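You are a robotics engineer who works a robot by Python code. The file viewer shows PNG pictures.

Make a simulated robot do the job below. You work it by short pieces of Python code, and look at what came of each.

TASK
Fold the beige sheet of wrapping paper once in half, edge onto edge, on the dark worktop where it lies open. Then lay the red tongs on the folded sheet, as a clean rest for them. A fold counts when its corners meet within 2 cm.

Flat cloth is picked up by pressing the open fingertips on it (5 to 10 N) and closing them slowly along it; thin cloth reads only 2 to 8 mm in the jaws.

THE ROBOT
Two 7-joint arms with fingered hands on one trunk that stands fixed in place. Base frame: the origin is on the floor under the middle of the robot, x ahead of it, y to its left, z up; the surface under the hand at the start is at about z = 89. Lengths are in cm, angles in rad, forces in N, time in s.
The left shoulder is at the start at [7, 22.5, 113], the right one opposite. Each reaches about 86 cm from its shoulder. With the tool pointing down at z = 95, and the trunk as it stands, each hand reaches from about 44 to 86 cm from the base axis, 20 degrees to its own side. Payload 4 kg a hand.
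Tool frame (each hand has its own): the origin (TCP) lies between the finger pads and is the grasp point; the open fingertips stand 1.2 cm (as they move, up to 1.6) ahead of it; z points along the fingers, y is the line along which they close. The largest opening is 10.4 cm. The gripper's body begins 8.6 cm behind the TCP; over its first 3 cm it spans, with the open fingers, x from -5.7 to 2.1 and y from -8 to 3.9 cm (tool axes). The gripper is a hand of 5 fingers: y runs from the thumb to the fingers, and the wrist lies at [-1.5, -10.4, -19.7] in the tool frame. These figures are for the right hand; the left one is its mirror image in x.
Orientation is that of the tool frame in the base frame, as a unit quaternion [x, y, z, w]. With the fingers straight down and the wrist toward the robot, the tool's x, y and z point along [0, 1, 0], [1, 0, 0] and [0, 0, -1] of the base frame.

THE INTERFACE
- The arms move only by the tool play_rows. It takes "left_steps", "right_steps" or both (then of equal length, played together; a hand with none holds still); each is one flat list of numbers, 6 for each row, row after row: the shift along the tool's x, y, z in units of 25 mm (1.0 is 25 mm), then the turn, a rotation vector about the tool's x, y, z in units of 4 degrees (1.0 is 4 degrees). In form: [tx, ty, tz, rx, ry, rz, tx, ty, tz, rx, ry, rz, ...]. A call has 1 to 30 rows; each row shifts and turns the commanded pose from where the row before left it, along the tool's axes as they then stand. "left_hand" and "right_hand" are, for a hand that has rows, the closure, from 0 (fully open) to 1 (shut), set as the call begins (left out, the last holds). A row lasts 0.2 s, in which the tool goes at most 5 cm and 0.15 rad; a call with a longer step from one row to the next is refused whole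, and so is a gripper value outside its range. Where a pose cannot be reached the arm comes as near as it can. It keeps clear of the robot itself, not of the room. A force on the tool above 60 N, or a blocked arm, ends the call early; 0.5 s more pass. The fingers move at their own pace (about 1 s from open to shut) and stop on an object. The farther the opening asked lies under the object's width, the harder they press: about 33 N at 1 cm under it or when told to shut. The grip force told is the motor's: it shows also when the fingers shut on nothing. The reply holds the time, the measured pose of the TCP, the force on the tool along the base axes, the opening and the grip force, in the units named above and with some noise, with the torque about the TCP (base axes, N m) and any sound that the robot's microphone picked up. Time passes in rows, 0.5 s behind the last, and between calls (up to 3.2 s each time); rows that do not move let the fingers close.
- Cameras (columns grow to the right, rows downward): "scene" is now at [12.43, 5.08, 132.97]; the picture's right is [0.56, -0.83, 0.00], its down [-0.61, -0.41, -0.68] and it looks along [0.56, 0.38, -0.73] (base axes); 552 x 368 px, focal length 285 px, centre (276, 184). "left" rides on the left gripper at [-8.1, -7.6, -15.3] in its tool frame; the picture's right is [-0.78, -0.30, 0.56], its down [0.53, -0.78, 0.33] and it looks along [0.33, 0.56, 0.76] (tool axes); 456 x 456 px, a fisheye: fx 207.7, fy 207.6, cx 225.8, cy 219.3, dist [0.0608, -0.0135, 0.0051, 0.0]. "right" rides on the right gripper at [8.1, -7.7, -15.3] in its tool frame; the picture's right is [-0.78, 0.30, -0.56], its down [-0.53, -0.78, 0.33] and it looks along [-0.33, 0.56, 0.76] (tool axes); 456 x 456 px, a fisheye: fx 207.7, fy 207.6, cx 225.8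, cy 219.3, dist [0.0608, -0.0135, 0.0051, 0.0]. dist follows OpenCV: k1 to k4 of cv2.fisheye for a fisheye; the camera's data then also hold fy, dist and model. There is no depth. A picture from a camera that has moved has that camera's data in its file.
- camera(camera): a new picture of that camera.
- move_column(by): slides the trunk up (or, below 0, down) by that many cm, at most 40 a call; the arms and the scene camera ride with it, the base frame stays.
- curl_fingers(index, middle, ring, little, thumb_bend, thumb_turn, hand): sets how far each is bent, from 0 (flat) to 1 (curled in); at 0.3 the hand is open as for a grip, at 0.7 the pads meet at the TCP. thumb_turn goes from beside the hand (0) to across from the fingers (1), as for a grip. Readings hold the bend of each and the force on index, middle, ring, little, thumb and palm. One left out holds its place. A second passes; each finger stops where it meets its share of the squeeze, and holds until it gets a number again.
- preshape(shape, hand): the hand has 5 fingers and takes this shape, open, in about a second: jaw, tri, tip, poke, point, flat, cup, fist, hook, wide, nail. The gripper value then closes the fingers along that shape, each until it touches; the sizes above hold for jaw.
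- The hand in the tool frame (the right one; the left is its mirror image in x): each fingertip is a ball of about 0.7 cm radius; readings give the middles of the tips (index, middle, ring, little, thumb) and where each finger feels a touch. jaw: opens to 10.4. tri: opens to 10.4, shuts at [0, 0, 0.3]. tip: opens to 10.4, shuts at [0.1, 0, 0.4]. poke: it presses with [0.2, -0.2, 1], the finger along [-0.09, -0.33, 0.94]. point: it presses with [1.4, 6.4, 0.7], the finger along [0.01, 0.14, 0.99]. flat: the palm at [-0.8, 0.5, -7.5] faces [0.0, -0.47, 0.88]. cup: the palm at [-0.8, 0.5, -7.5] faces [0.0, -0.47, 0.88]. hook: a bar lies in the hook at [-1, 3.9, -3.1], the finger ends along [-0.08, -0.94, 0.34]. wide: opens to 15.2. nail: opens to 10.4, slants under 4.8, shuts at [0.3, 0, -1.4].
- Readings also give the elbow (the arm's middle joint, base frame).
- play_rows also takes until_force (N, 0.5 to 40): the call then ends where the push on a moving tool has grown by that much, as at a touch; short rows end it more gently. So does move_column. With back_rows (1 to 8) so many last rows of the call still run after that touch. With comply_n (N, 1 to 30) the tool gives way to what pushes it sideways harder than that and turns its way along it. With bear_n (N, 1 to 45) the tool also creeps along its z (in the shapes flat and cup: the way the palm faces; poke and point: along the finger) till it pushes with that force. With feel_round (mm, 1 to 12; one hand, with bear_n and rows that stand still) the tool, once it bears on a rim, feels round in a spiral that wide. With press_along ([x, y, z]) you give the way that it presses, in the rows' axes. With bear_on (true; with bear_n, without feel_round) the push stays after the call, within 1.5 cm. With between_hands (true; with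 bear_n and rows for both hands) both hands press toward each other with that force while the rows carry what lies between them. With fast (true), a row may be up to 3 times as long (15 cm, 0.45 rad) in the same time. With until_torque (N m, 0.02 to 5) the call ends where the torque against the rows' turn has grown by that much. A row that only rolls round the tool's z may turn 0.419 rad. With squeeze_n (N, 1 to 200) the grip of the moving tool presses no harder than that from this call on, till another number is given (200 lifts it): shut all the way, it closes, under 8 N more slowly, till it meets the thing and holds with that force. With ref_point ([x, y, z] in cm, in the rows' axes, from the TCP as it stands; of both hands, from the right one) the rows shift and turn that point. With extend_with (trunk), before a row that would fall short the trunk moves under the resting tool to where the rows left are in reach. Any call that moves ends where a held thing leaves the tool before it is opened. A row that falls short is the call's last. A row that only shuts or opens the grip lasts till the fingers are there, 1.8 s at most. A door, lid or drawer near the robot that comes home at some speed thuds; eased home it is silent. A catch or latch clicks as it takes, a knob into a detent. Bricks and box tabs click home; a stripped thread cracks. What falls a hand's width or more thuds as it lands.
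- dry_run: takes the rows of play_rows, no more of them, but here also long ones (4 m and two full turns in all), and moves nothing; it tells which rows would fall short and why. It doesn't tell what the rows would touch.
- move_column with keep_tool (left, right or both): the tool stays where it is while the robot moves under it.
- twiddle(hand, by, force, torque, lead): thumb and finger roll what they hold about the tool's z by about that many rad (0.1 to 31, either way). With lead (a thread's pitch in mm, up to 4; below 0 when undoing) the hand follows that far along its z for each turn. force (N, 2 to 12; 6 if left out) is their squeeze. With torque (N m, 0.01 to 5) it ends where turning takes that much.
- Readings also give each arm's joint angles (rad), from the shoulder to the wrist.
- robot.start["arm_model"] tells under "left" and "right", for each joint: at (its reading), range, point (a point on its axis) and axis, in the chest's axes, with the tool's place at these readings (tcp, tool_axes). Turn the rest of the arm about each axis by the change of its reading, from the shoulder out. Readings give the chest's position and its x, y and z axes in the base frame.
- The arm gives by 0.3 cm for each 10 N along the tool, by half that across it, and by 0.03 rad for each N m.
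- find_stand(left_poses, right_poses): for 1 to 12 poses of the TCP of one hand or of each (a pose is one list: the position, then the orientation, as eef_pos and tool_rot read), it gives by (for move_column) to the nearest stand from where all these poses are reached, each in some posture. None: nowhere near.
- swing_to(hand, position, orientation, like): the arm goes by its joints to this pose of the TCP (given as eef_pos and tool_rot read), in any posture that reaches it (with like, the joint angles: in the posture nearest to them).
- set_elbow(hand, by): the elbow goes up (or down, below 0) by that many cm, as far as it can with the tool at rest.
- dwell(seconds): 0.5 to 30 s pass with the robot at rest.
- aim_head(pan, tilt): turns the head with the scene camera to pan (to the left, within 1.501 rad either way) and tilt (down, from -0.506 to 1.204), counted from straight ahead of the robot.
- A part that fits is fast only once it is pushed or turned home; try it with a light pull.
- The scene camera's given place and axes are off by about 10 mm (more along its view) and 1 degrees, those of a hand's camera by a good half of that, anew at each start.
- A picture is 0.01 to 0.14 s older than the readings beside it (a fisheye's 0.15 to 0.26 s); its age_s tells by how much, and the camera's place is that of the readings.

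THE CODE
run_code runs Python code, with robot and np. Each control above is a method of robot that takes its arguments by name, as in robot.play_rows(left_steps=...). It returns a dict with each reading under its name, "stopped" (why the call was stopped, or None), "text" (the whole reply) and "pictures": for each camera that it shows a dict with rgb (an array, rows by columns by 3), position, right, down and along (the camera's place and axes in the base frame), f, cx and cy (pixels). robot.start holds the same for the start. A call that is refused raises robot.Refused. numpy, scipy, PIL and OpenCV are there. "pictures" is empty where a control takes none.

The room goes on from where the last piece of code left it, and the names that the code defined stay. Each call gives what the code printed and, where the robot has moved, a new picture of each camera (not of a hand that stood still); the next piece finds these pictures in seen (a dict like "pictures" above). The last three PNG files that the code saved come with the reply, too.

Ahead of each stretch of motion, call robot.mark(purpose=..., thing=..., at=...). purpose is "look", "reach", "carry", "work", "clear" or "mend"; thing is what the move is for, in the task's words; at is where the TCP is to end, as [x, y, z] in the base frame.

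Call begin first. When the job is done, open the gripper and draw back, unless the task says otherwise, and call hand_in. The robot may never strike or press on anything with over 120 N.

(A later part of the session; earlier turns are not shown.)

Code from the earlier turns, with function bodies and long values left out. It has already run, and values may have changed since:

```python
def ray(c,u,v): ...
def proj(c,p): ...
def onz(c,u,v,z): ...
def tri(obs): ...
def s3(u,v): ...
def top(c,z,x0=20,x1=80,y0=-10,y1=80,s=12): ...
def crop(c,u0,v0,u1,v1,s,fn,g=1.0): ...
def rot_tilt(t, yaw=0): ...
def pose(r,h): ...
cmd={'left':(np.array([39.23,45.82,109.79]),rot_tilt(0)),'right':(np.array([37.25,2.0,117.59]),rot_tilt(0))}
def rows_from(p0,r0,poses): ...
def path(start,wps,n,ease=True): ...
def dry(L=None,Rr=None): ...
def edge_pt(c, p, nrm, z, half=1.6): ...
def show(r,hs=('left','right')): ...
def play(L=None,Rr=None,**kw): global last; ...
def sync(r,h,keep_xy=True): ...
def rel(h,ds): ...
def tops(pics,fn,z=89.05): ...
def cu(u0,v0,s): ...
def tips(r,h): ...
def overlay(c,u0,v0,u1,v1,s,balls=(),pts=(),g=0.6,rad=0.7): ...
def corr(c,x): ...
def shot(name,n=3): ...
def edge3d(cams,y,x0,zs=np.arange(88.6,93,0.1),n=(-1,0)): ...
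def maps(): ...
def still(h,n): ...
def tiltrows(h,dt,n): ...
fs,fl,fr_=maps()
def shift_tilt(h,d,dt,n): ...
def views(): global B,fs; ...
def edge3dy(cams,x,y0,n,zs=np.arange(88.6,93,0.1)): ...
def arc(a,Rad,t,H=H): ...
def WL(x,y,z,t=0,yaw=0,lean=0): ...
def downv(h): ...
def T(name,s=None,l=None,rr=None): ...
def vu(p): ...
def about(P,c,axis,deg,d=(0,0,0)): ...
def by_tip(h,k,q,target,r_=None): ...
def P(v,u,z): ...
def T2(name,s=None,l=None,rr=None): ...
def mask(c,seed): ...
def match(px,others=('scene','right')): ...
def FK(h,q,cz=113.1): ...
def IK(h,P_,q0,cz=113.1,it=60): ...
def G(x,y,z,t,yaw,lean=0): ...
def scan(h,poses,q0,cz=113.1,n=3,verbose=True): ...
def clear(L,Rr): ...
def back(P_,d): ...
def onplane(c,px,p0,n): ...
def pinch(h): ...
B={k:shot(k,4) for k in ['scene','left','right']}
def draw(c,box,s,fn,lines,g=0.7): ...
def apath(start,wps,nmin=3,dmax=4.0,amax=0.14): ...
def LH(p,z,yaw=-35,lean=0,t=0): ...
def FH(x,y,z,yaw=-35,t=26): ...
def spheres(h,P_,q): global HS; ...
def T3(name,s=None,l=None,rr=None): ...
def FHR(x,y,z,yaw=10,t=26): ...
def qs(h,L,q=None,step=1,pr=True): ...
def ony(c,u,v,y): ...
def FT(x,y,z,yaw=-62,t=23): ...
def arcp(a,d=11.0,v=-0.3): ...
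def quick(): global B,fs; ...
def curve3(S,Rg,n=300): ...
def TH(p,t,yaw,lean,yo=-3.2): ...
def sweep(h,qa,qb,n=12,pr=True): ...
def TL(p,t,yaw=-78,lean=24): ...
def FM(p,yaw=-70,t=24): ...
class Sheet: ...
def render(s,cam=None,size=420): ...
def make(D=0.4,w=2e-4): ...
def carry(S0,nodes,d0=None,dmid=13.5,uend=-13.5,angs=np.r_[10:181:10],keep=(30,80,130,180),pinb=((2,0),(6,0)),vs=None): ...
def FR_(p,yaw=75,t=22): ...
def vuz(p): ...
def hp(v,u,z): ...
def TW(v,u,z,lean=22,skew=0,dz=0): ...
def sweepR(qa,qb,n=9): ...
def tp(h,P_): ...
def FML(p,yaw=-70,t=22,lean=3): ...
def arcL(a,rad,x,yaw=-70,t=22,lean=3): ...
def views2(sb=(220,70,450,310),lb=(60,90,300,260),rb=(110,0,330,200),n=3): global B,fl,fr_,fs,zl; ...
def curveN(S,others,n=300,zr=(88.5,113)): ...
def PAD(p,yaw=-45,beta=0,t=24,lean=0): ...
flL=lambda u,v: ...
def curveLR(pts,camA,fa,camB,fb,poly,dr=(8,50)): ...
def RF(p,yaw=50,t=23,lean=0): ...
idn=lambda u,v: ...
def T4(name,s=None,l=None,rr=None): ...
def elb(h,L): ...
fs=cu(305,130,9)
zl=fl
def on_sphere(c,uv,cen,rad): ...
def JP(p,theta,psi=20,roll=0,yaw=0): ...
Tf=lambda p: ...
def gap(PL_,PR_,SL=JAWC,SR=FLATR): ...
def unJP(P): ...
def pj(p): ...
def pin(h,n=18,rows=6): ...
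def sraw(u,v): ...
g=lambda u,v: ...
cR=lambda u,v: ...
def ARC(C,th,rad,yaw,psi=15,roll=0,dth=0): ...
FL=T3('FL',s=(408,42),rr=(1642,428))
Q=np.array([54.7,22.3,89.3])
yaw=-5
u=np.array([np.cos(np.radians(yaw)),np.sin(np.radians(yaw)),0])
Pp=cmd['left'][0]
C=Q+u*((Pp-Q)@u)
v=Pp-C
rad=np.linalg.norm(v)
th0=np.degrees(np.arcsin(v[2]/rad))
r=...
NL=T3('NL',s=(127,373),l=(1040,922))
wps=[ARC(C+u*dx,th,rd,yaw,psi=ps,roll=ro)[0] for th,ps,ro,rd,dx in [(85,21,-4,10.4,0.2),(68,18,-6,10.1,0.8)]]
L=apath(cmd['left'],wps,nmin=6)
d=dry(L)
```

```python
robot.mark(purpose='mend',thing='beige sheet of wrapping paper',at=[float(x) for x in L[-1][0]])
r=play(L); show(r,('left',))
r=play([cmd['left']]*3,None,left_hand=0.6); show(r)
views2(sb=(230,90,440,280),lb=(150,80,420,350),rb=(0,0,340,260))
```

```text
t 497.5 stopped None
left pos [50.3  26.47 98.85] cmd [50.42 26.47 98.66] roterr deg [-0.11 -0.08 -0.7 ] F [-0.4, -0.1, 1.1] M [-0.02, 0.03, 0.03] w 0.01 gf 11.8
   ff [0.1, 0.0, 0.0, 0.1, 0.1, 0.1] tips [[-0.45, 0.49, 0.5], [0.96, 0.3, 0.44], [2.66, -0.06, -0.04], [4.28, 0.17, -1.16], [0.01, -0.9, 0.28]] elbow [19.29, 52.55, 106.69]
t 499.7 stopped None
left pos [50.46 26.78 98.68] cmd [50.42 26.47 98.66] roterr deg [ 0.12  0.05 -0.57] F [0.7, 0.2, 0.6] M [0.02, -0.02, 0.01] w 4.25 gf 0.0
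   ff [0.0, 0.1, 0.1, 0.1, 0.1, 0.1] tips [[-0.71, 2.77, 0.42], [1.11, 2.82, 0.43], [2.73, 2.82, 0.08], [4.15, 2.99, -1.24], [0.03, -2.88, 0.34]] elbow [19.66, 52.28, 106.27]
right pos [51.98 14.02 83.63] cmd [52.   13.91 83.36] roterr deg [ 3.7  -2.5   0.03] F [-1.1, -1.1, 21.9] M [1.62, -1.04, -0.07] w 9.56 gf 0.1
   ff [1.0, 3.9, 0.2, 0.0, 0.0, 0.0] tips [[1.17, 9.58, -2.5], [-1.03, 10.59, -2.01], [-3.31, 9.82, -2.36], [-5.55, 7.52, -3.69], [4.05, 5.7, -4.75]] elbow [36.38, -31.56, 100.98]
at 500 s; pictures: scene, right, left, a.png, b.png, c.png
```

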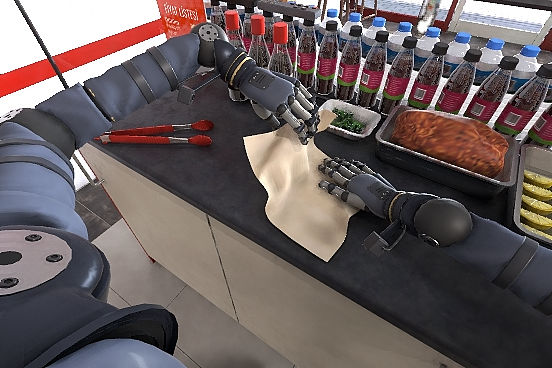

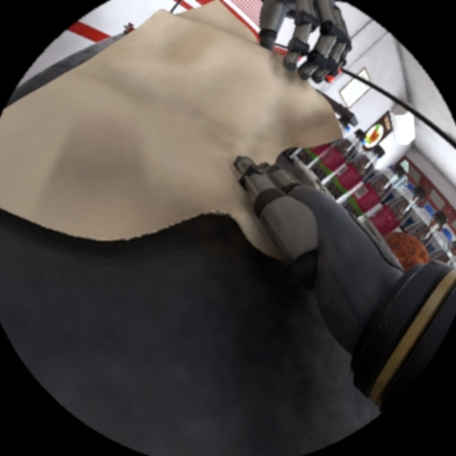

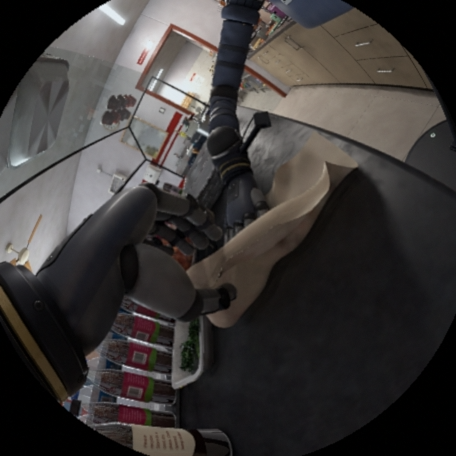

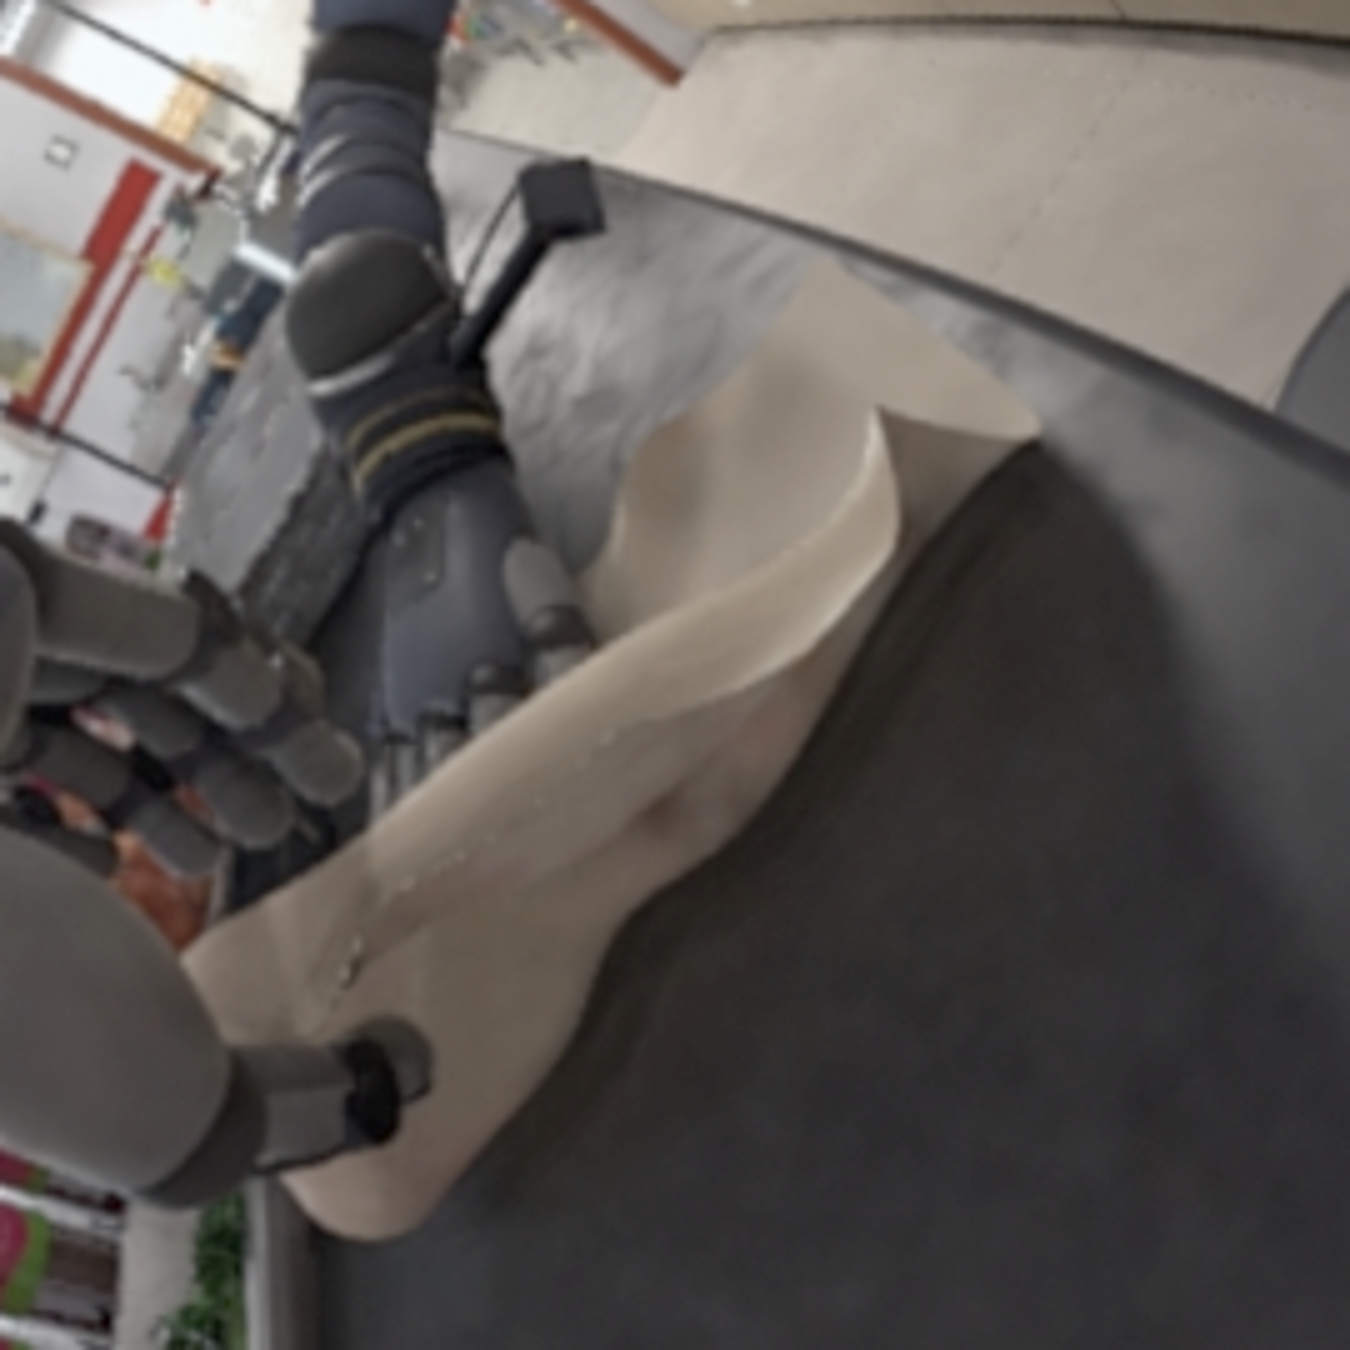

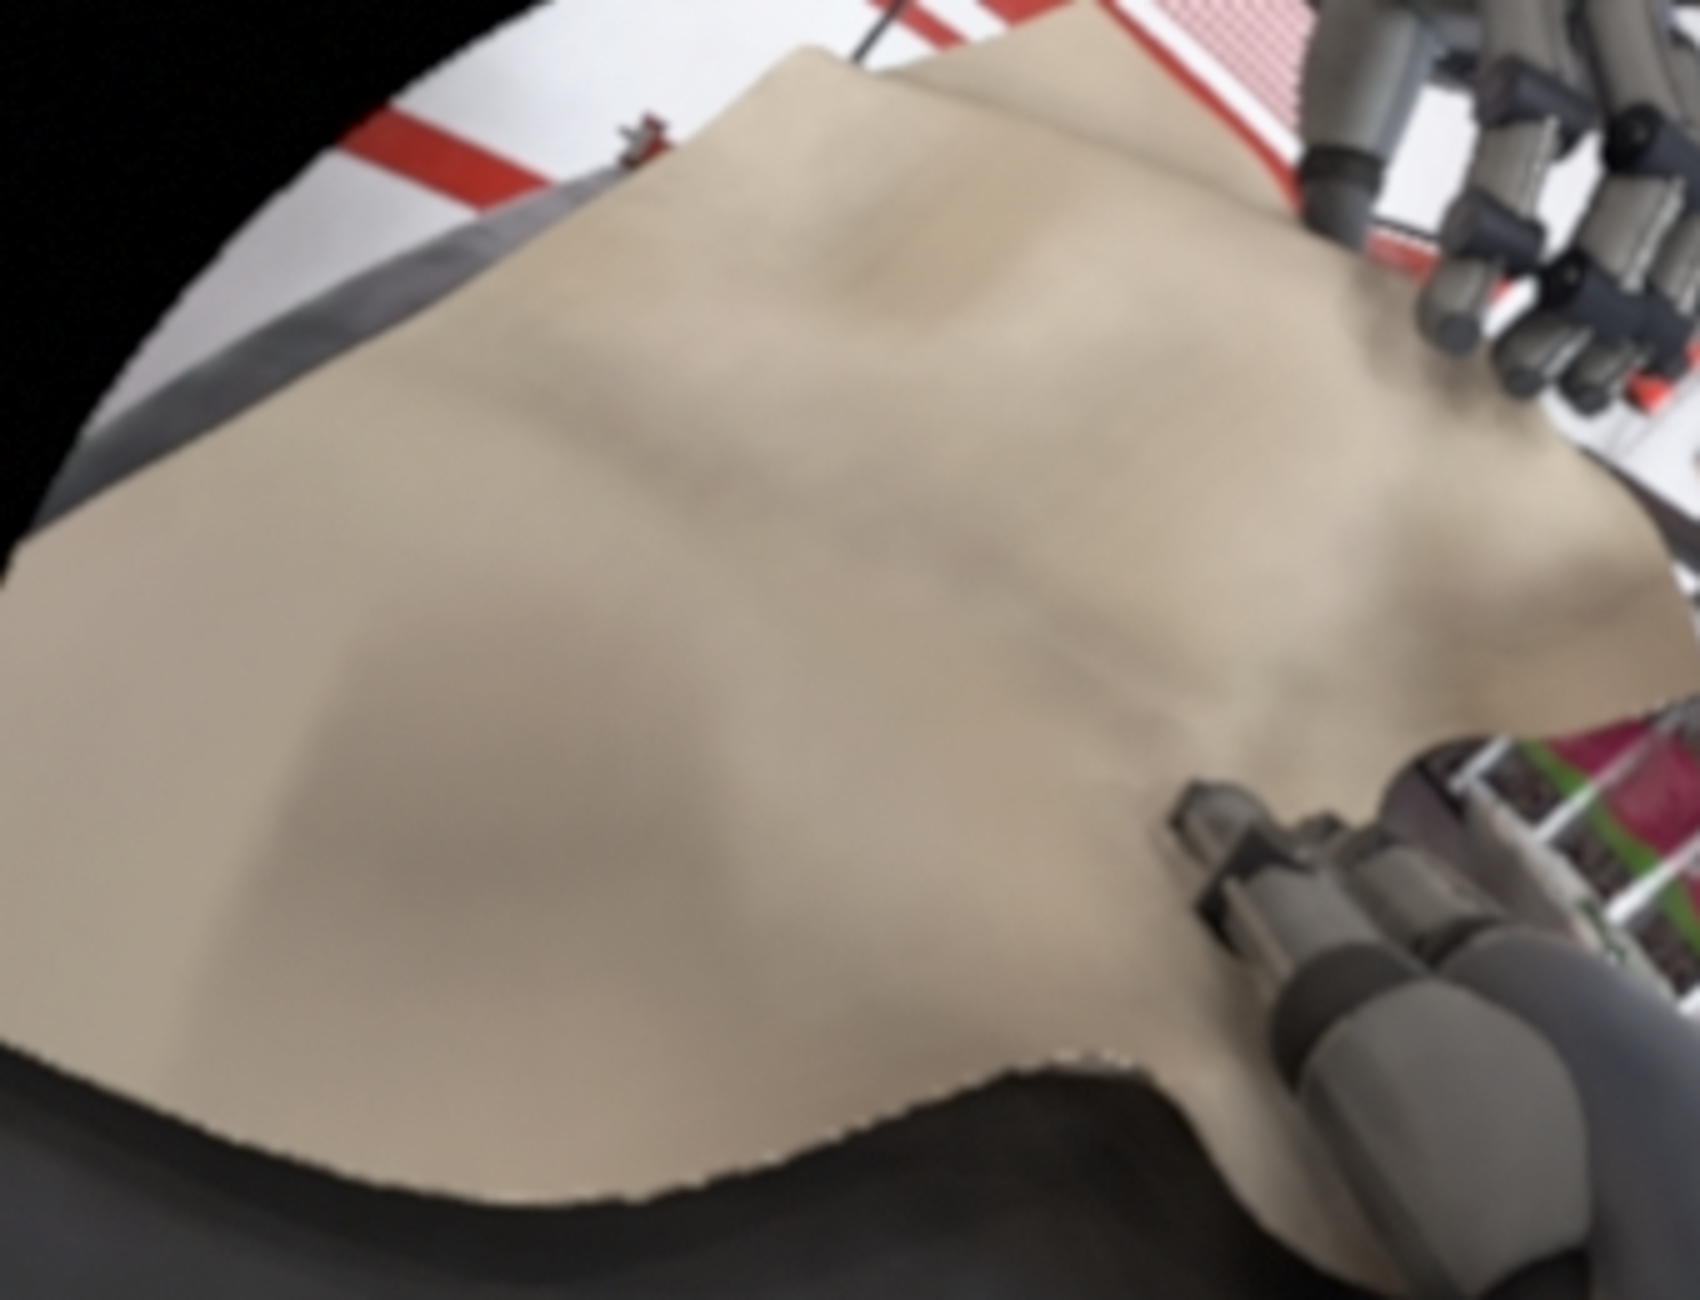

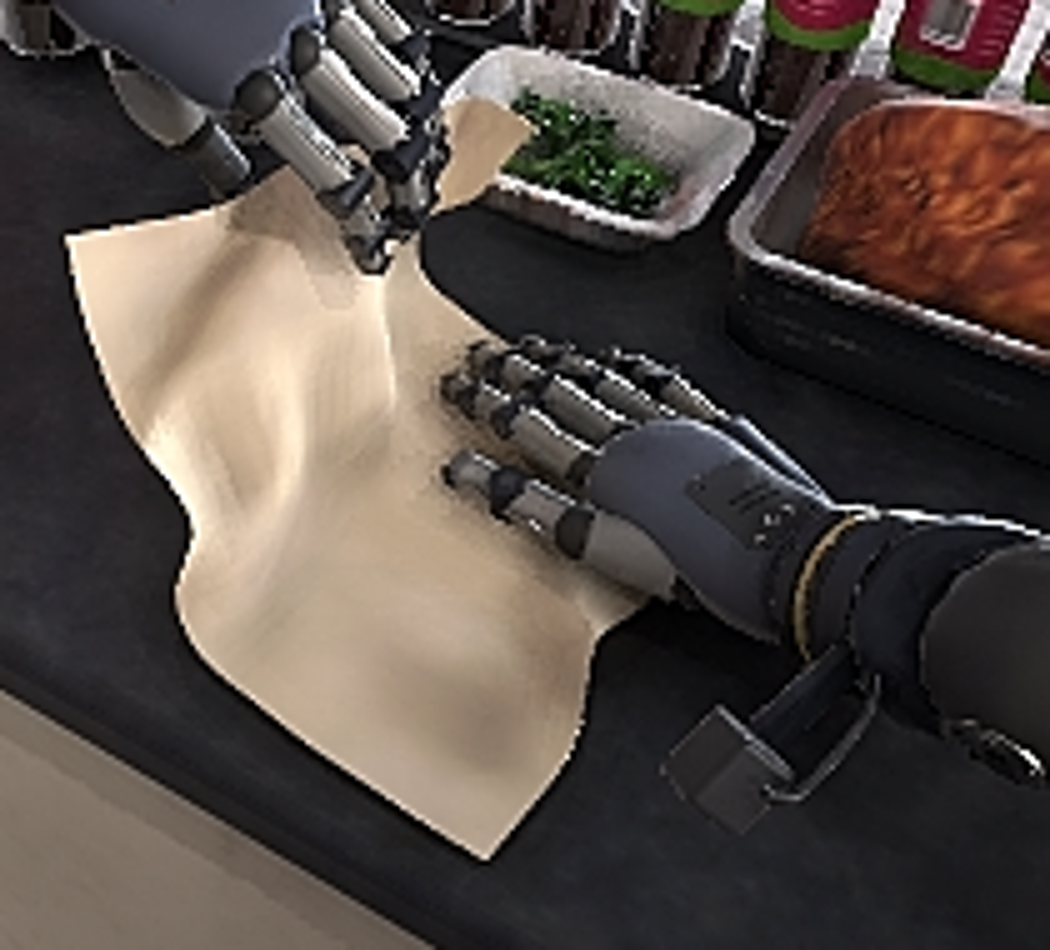

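```python
NL=T3('NL',s=(65,237),rr=(1095,0)); print(pj(NL))
FL=T4('FL',s=fs(537,128),rr=(345,140)); print(pj(FL))
NR=T3('NR',s=(486,858),l=(825,258)); print(pj(NR))
p=T3('nh',s=(178,605),l=(1040,435)); print(pj(p))
p=T3('nm',s=(190,530),l=(877,408),rr=(808,45)); print(pj(p))
crop(B['right'],100,0,400,200,5,'b.png',0.8)
```

```text
NL [ 42.7  32.9 100.9] err 1.3
[[67, 234], [620, 724], [1088, 0]]
FL [61.2 22.4 99.1] err 1.8
[[543, 126], [108, 1042], [1718, 697]]
NR [34.9 10.5 89.8] err 0.3
[[487, 857], [827, 258], [-298, 936]]
nh [36.9 24.3 91.4] err 0.4
[[179, 605], [1042, 435], [527, 262]]
nm [38.4 24.4 95.3] err 10.2
[[197, 508], [872, 382], [757, 78]]
at 500 s; pictures: b.png
```

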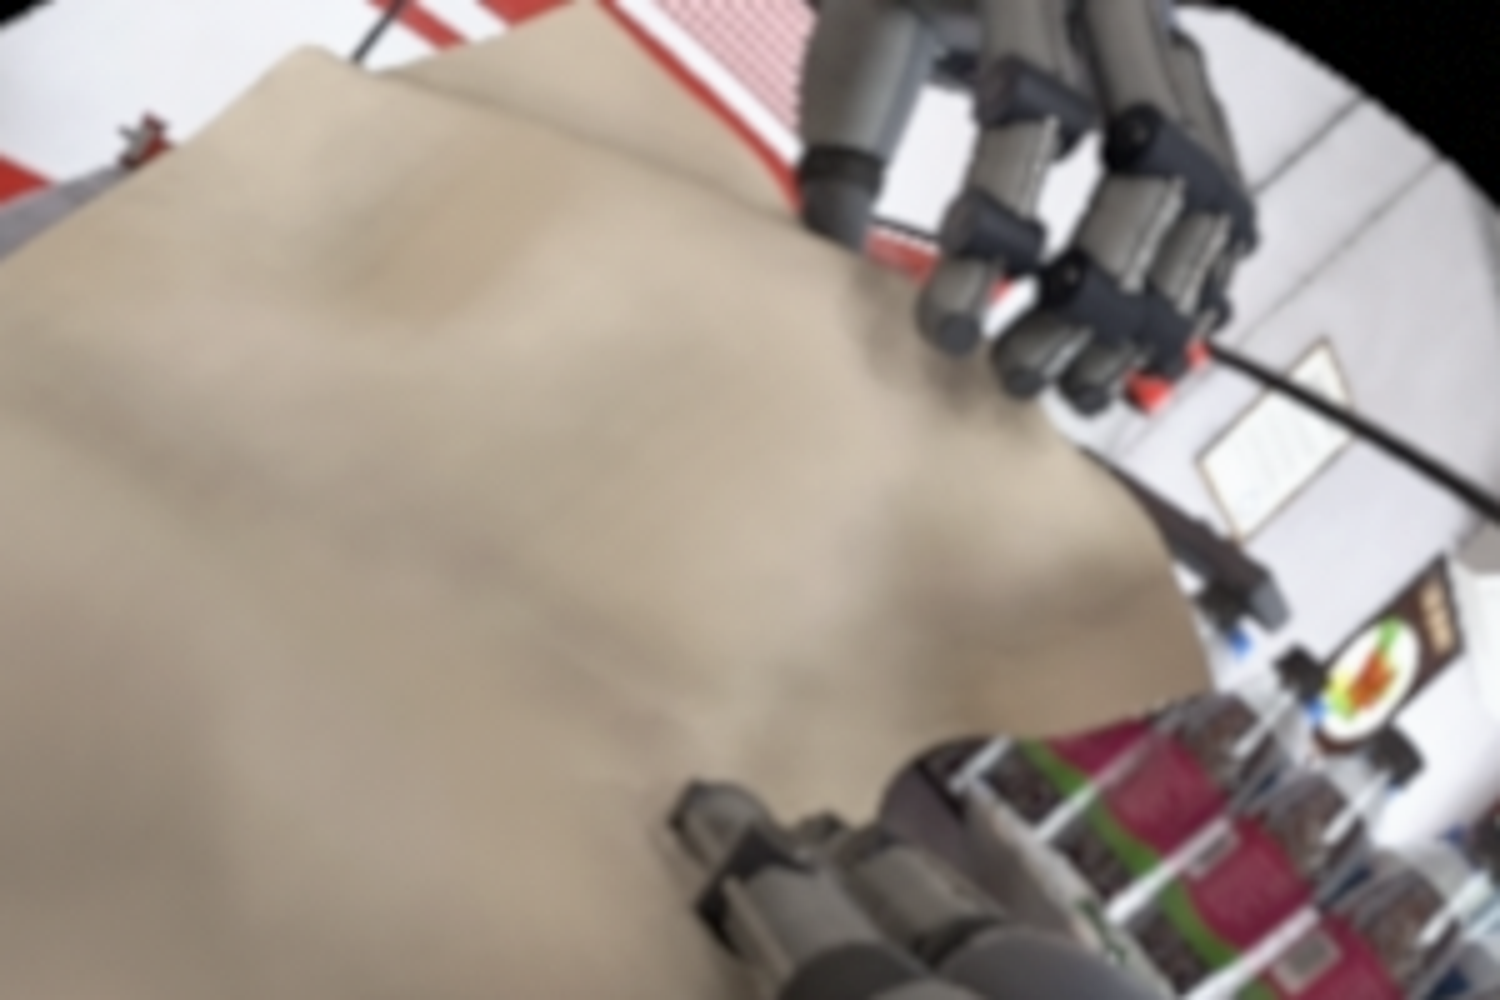

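```python
ne=curveN([(178,605),(190,530),(165,475),(135,435),(95,350),(65,237)],[(B['left'],zl,[(1040,435),(940,428),(877,408),(897,480),(898,535),(850,610),(800,660),(700,705),(620,735)])])
te=curveN([(65,237),(130,225),(200,210),(245,195),(285,168)],[(B['right'],cu(100,0,5),[(595,0),(680,90),(760,170),(800,220),(870,265),(940,330)])])
print(np.round(tips(r,'left'),1))
```

```text
(178, 605) [36.9 24.3 91.4] [0.7]
(190, 530) [38.3 24.6 94. ] [0.2]
(165, 475) [38.7 26.  95.7] [0.1]
(135, 435) [38.9 27.4 96.8] [0.4]
(95, 350) [40.9 30.5 97.8] [0.3]
(65, 237) [ 42.7  33.  100.8] [0.7]
(65, 237) [ 42.6  32.9 100.8] [2.6]
(130, 225) [ 44.8  31.7 100.5] [0.2]
(200, 210) [ 47.5  30.3 100.1] [0.1]
(245, 195) [49.4 29.5 99.9] [0.1]
(285, 168) [ 51.4  29.  100.2] [0.2]
[[ 49.4  24.1  99.1]
 [ 51.1  24.   99.7]
 [ 52.5  24.  100.5]
 [ 53.5  24.3 102.2]
 [ 51.1  29.3  97.3]]
at 500 s; pictures: none, as the robot has not moved
```

```python
G=JP((44.2,29.6,98.4),55,8,0,-18)
robot.mark(purpose='reach',thing='beige sheet of wrapping paper',at=[float(x) for x in G[0]])
L=apath(cmd['left'],[JP((47.3,28.3,98.6),61,13,-3,-12),G],nmin=6)
d=dry(L); print(len(L),d[:300]); print(elb('left',L)); clear(L,None)
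ql=qs('left',L,pr=False)[-1][0]; c,rad_=spheres('left',L[-1],ql); print(np.round(np.c_[c,rad_],1)[-11:-5].tolist())
if 'short' not in d:
    r=play(L,left_hand=0.5); show(r,('left',)); print(np.round(tips(r,'left'),1))
    views2(sb=(200,80,420,280),lb=(100,100,400,380),rb=(60,0,340,200))
```

```text
6 every row is in reach
left fingertips at the last pose, as now bent (base frame): [[43.1, 27.5, 99.7], [44.7, 27.1, 99.9], [46.3, 26.9, 100.3], [47.7, 27.1, 101.6], [45.1, 31.8, 96.6]]
([[19.0, 53.0, 107.0], [19.0, 53.0, 106.0], [19.0, 52.0, 104.0]], array([ 0.79,  1.14, -0.63,  1.48,  2.52, -1.65, -1.54]), np.float64(0.0))
gap between the arms: [9.0, 9.6, 10.4, 11.3, 12.1, 12.6] 
lowest non-tip part: 86.6
[[48.1, 43.7, 107.1, 4.0], [49.1, 48.8, 108.6, 5.5], [38.8, 47.9, 105.9, 2.8], [43.3, 47.4, 106.6, 1.5], [44.6, 49.4, 107.9, 5.5], [40.2, 49.8, 107.2, 5.5]]
t 501.5 stopped None
left pos [44.42 29.82 98.4 ] cmd [44.2 29.6 98.4] roterr deg [-0.01 -0.01 -0.34] F [0.0, -0.4, -0.5] M [-0.01, -0.01, -0.02] w 5.03 gf 0.0
   ff [0.0, 0.0, 0.1, 0.0, 0.1, 0.0] tips [[-0.6, 3.33, 0.38], [1.11, 3.32, 0.3], [2.74, 3.38, 0.01], [4.3, 3.54, -1.21], [0.02, -3.41, 0.36]] elbow [18.95, 52.33, 106.15]
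[[ 43.   27.2  99.9]
 [ 44.6  26.8 100.2]
 [ 46.2  26.5 100.6]
 [ 47.7  26.8 101.9]
 [ 45.3  32.3  96.2]]
at 501 s; pictures: scene, right, left, a.png, b.png, c.png
```

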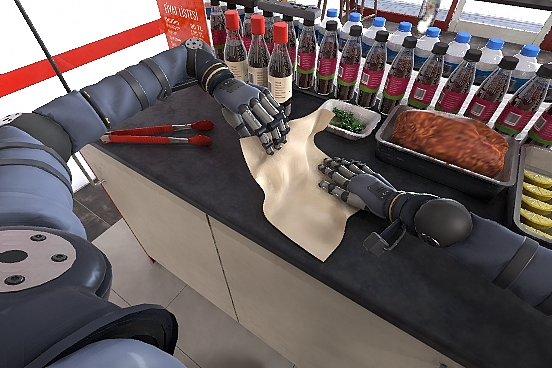

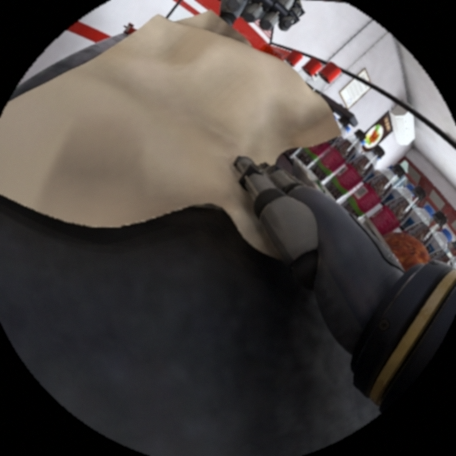

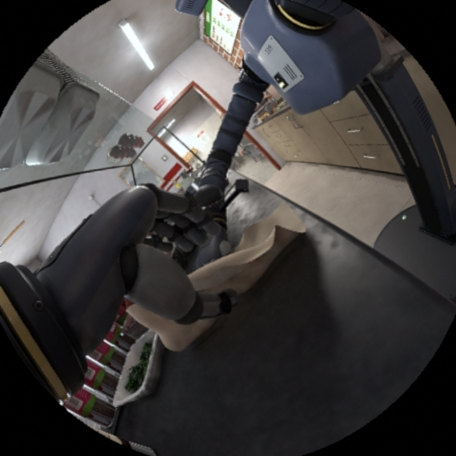

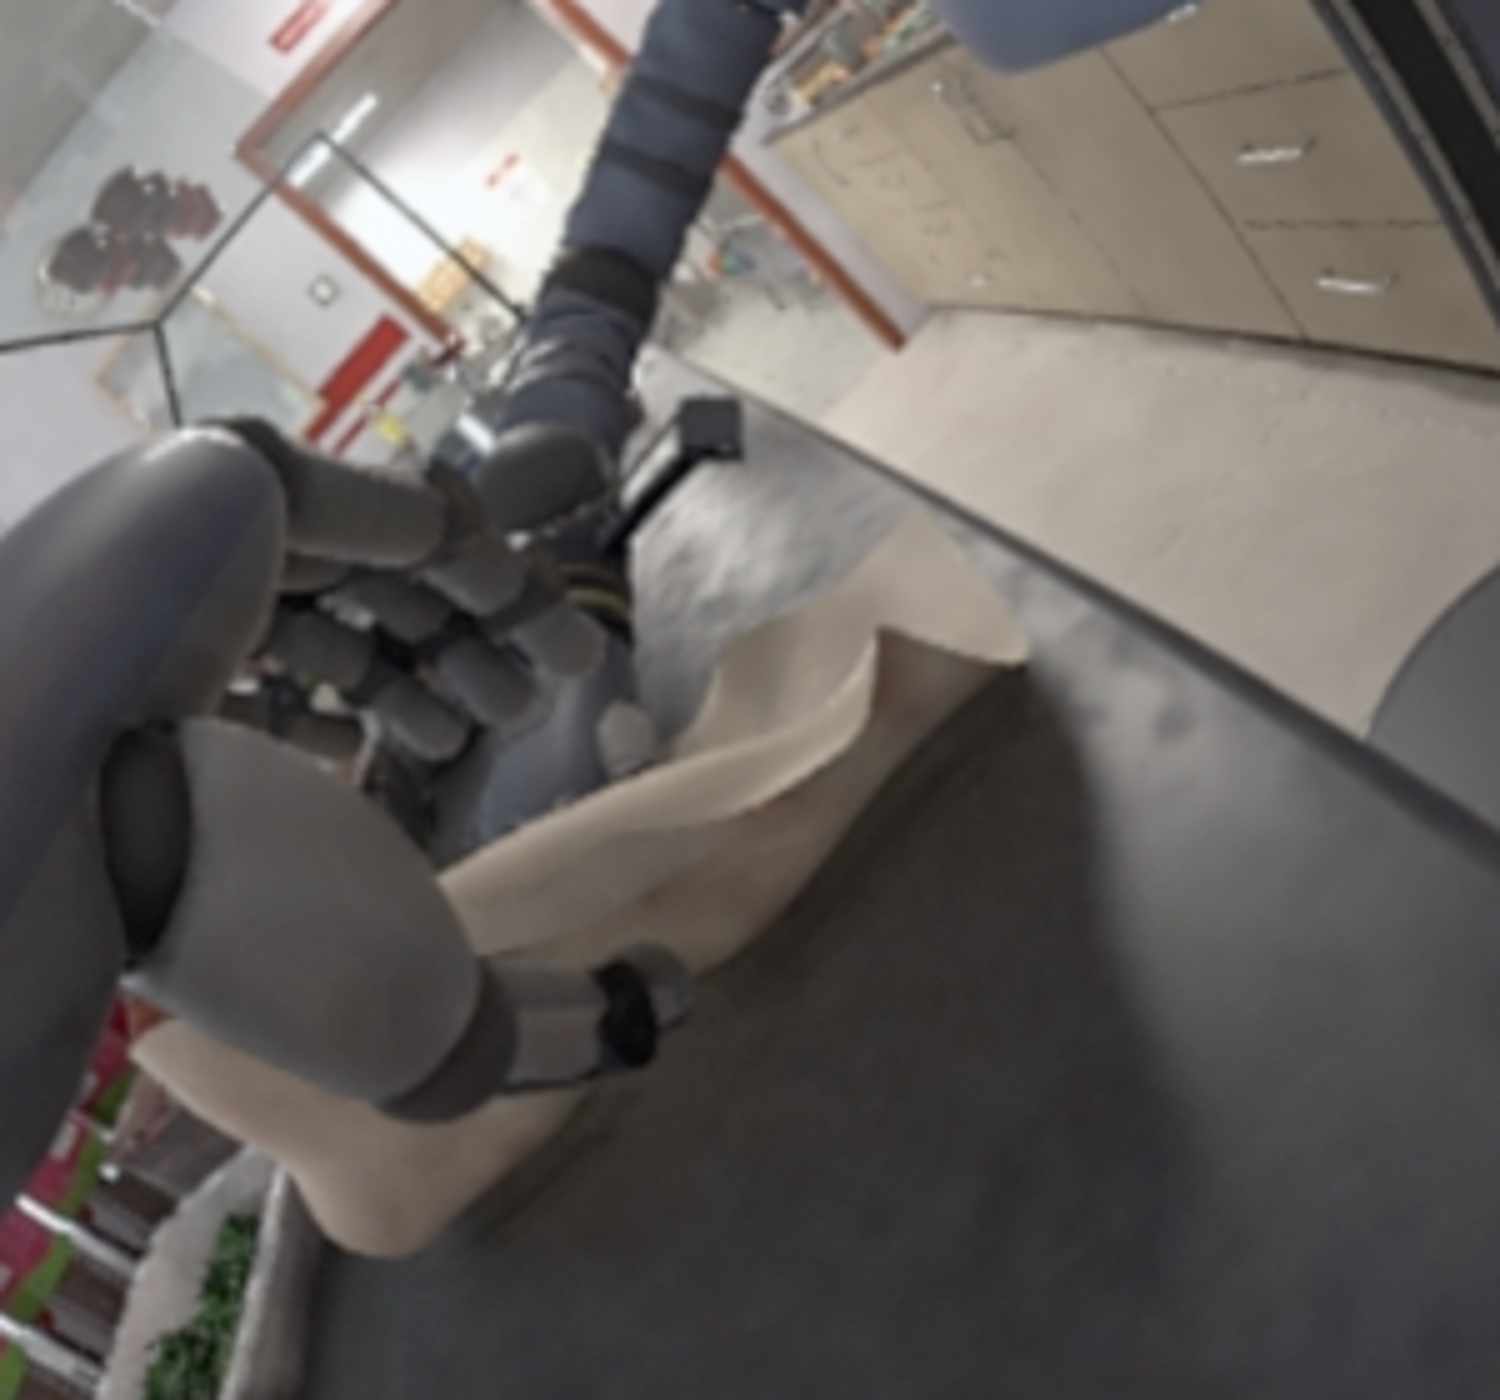

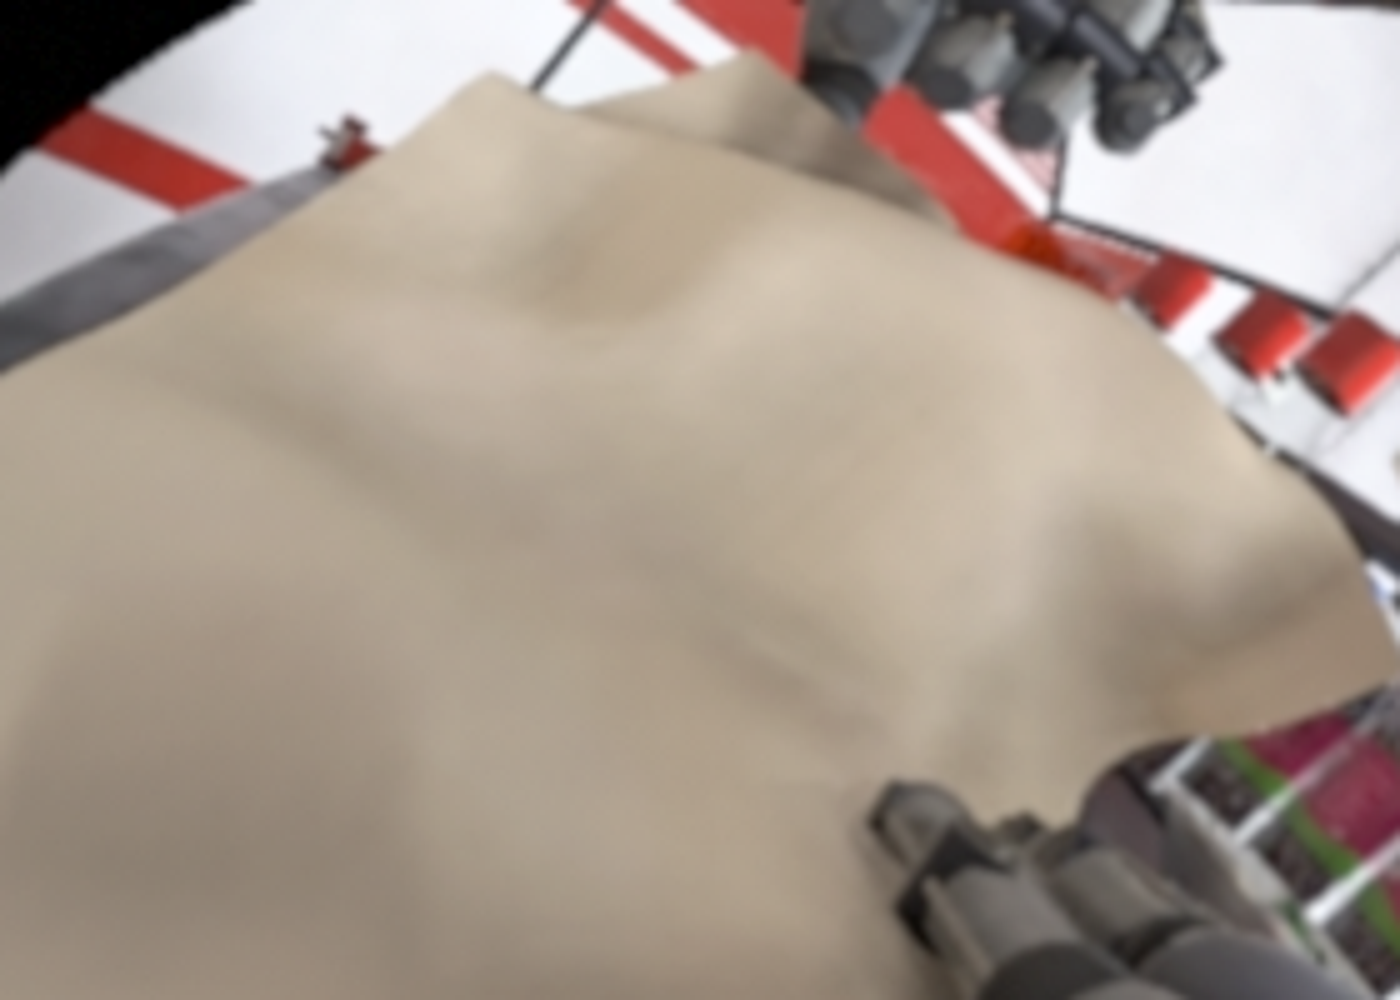

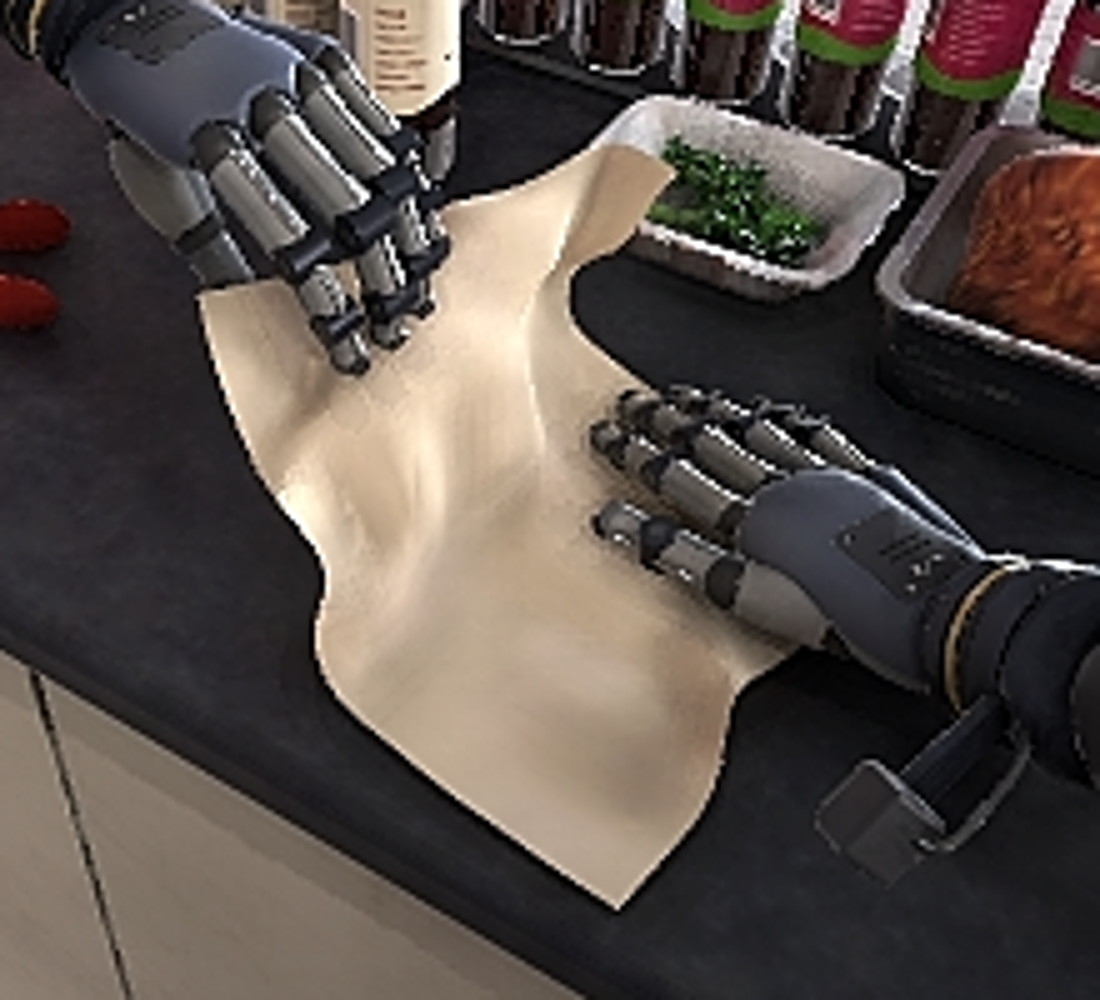

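```python
NL=T3('NL',s=(198,293),rr=(748,47)); print(pj(NL))
p1=curveN([(280,278)],[(B['right'],fr_,[(748,47),(850,130),(950,220)])])[0]
p2=curveN([(228,390),(270,480)],[(B['left'],zl,[(877,630),(872,700),(820,765),(750,810),(670,828)])])
P_=pose(r,'left')
for n_,p in [('NL',NL),('top',p1),('n1',p2[0]),('n2',p2[1])]: print(n_,np.round(P_[1].inv().apply(p-P_[0]),1))
```

```text
NL [42.9 34.1 99.8] err 0.2
[[198, 293], [598, 825], [749, 47]]
(280, 278) [45.7 32.3 99.5] [0.1]
(228, 390) [41.5 31.9 97.1] [0.1]
(270, 480) [39.9 28.8 95.4] [0.1]
NL [-2.3 -2.1 -3.6]
top [ 0.7 -1.6 -2.4]
n1 [-3.4 -1.6 -0.1]
n2 [-4.5  0.3  3.2]
at 501 s; pictures: none, as the robot has not moved
```

```python
p,q=cmd['left']; G=(p+q.apply([0,-0.7,0.3]),q)
L=path(cmd['left'],[G],2)+[G]*5
r=play(L,left_hand=1.0,squeeze_n=14); show(r); print(np.round(tips(r,'left'),1))
views2(sb=(200,80,420,280),lb=(100,100,400,380),rb=(60,0,360,200))
```

```text
t 503.4 stopped None
left pos [44.56 30.07 97.81] cmd [44.36 29.97 97.76] roterr deg [ 0.18 -0.11 -0.19] F [-0.4, 0.4, 0.4] M [0.04, -0.02, 0.0] w 0.13 gf 0.0
   ff [0.0, 0.0, 0.1, 0.0, 0.0, 0.0] tips [[-0.58, 0.84, 0.43], [1.03, 0.49, 0.39], [2.73, 0.33, 0.11], [4.32, 0.71, -1.25], [0.03, -1.1, 0.24]] elbow [19.11, 52.11, 106.03]
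right pos [52.   14.06 83.67] cmd [52.   13.91 83.36] roterr deg [ 3.67 -2.61  0.01] F [-0.3, 0.6, 22.0] M [1.61, -0.94, -0.02] w 9.54 gf 0.1
   ff [1.1, 3.7, 0.3, 0.1, 0.0, 0.1] tips [[1.21, 9.51, -2.33], [-1.07, 10.6, -1.9], [-3.27, 9.7, -2.44], [-5.55, 7.52, -3.69], [4.05, 5.7, -4.75]] elbow [36.41, -31.18, 100.77]
[[43.8 29.3 97.9]
 [45.4 29.2 97.9]
 [47.1 29.1 98.2]
 [48.6 29.2 99.7]
 [44.9 30.8 97. ]]
at 505 s; pictures: scene, left, a.png, b.png, c.png
```

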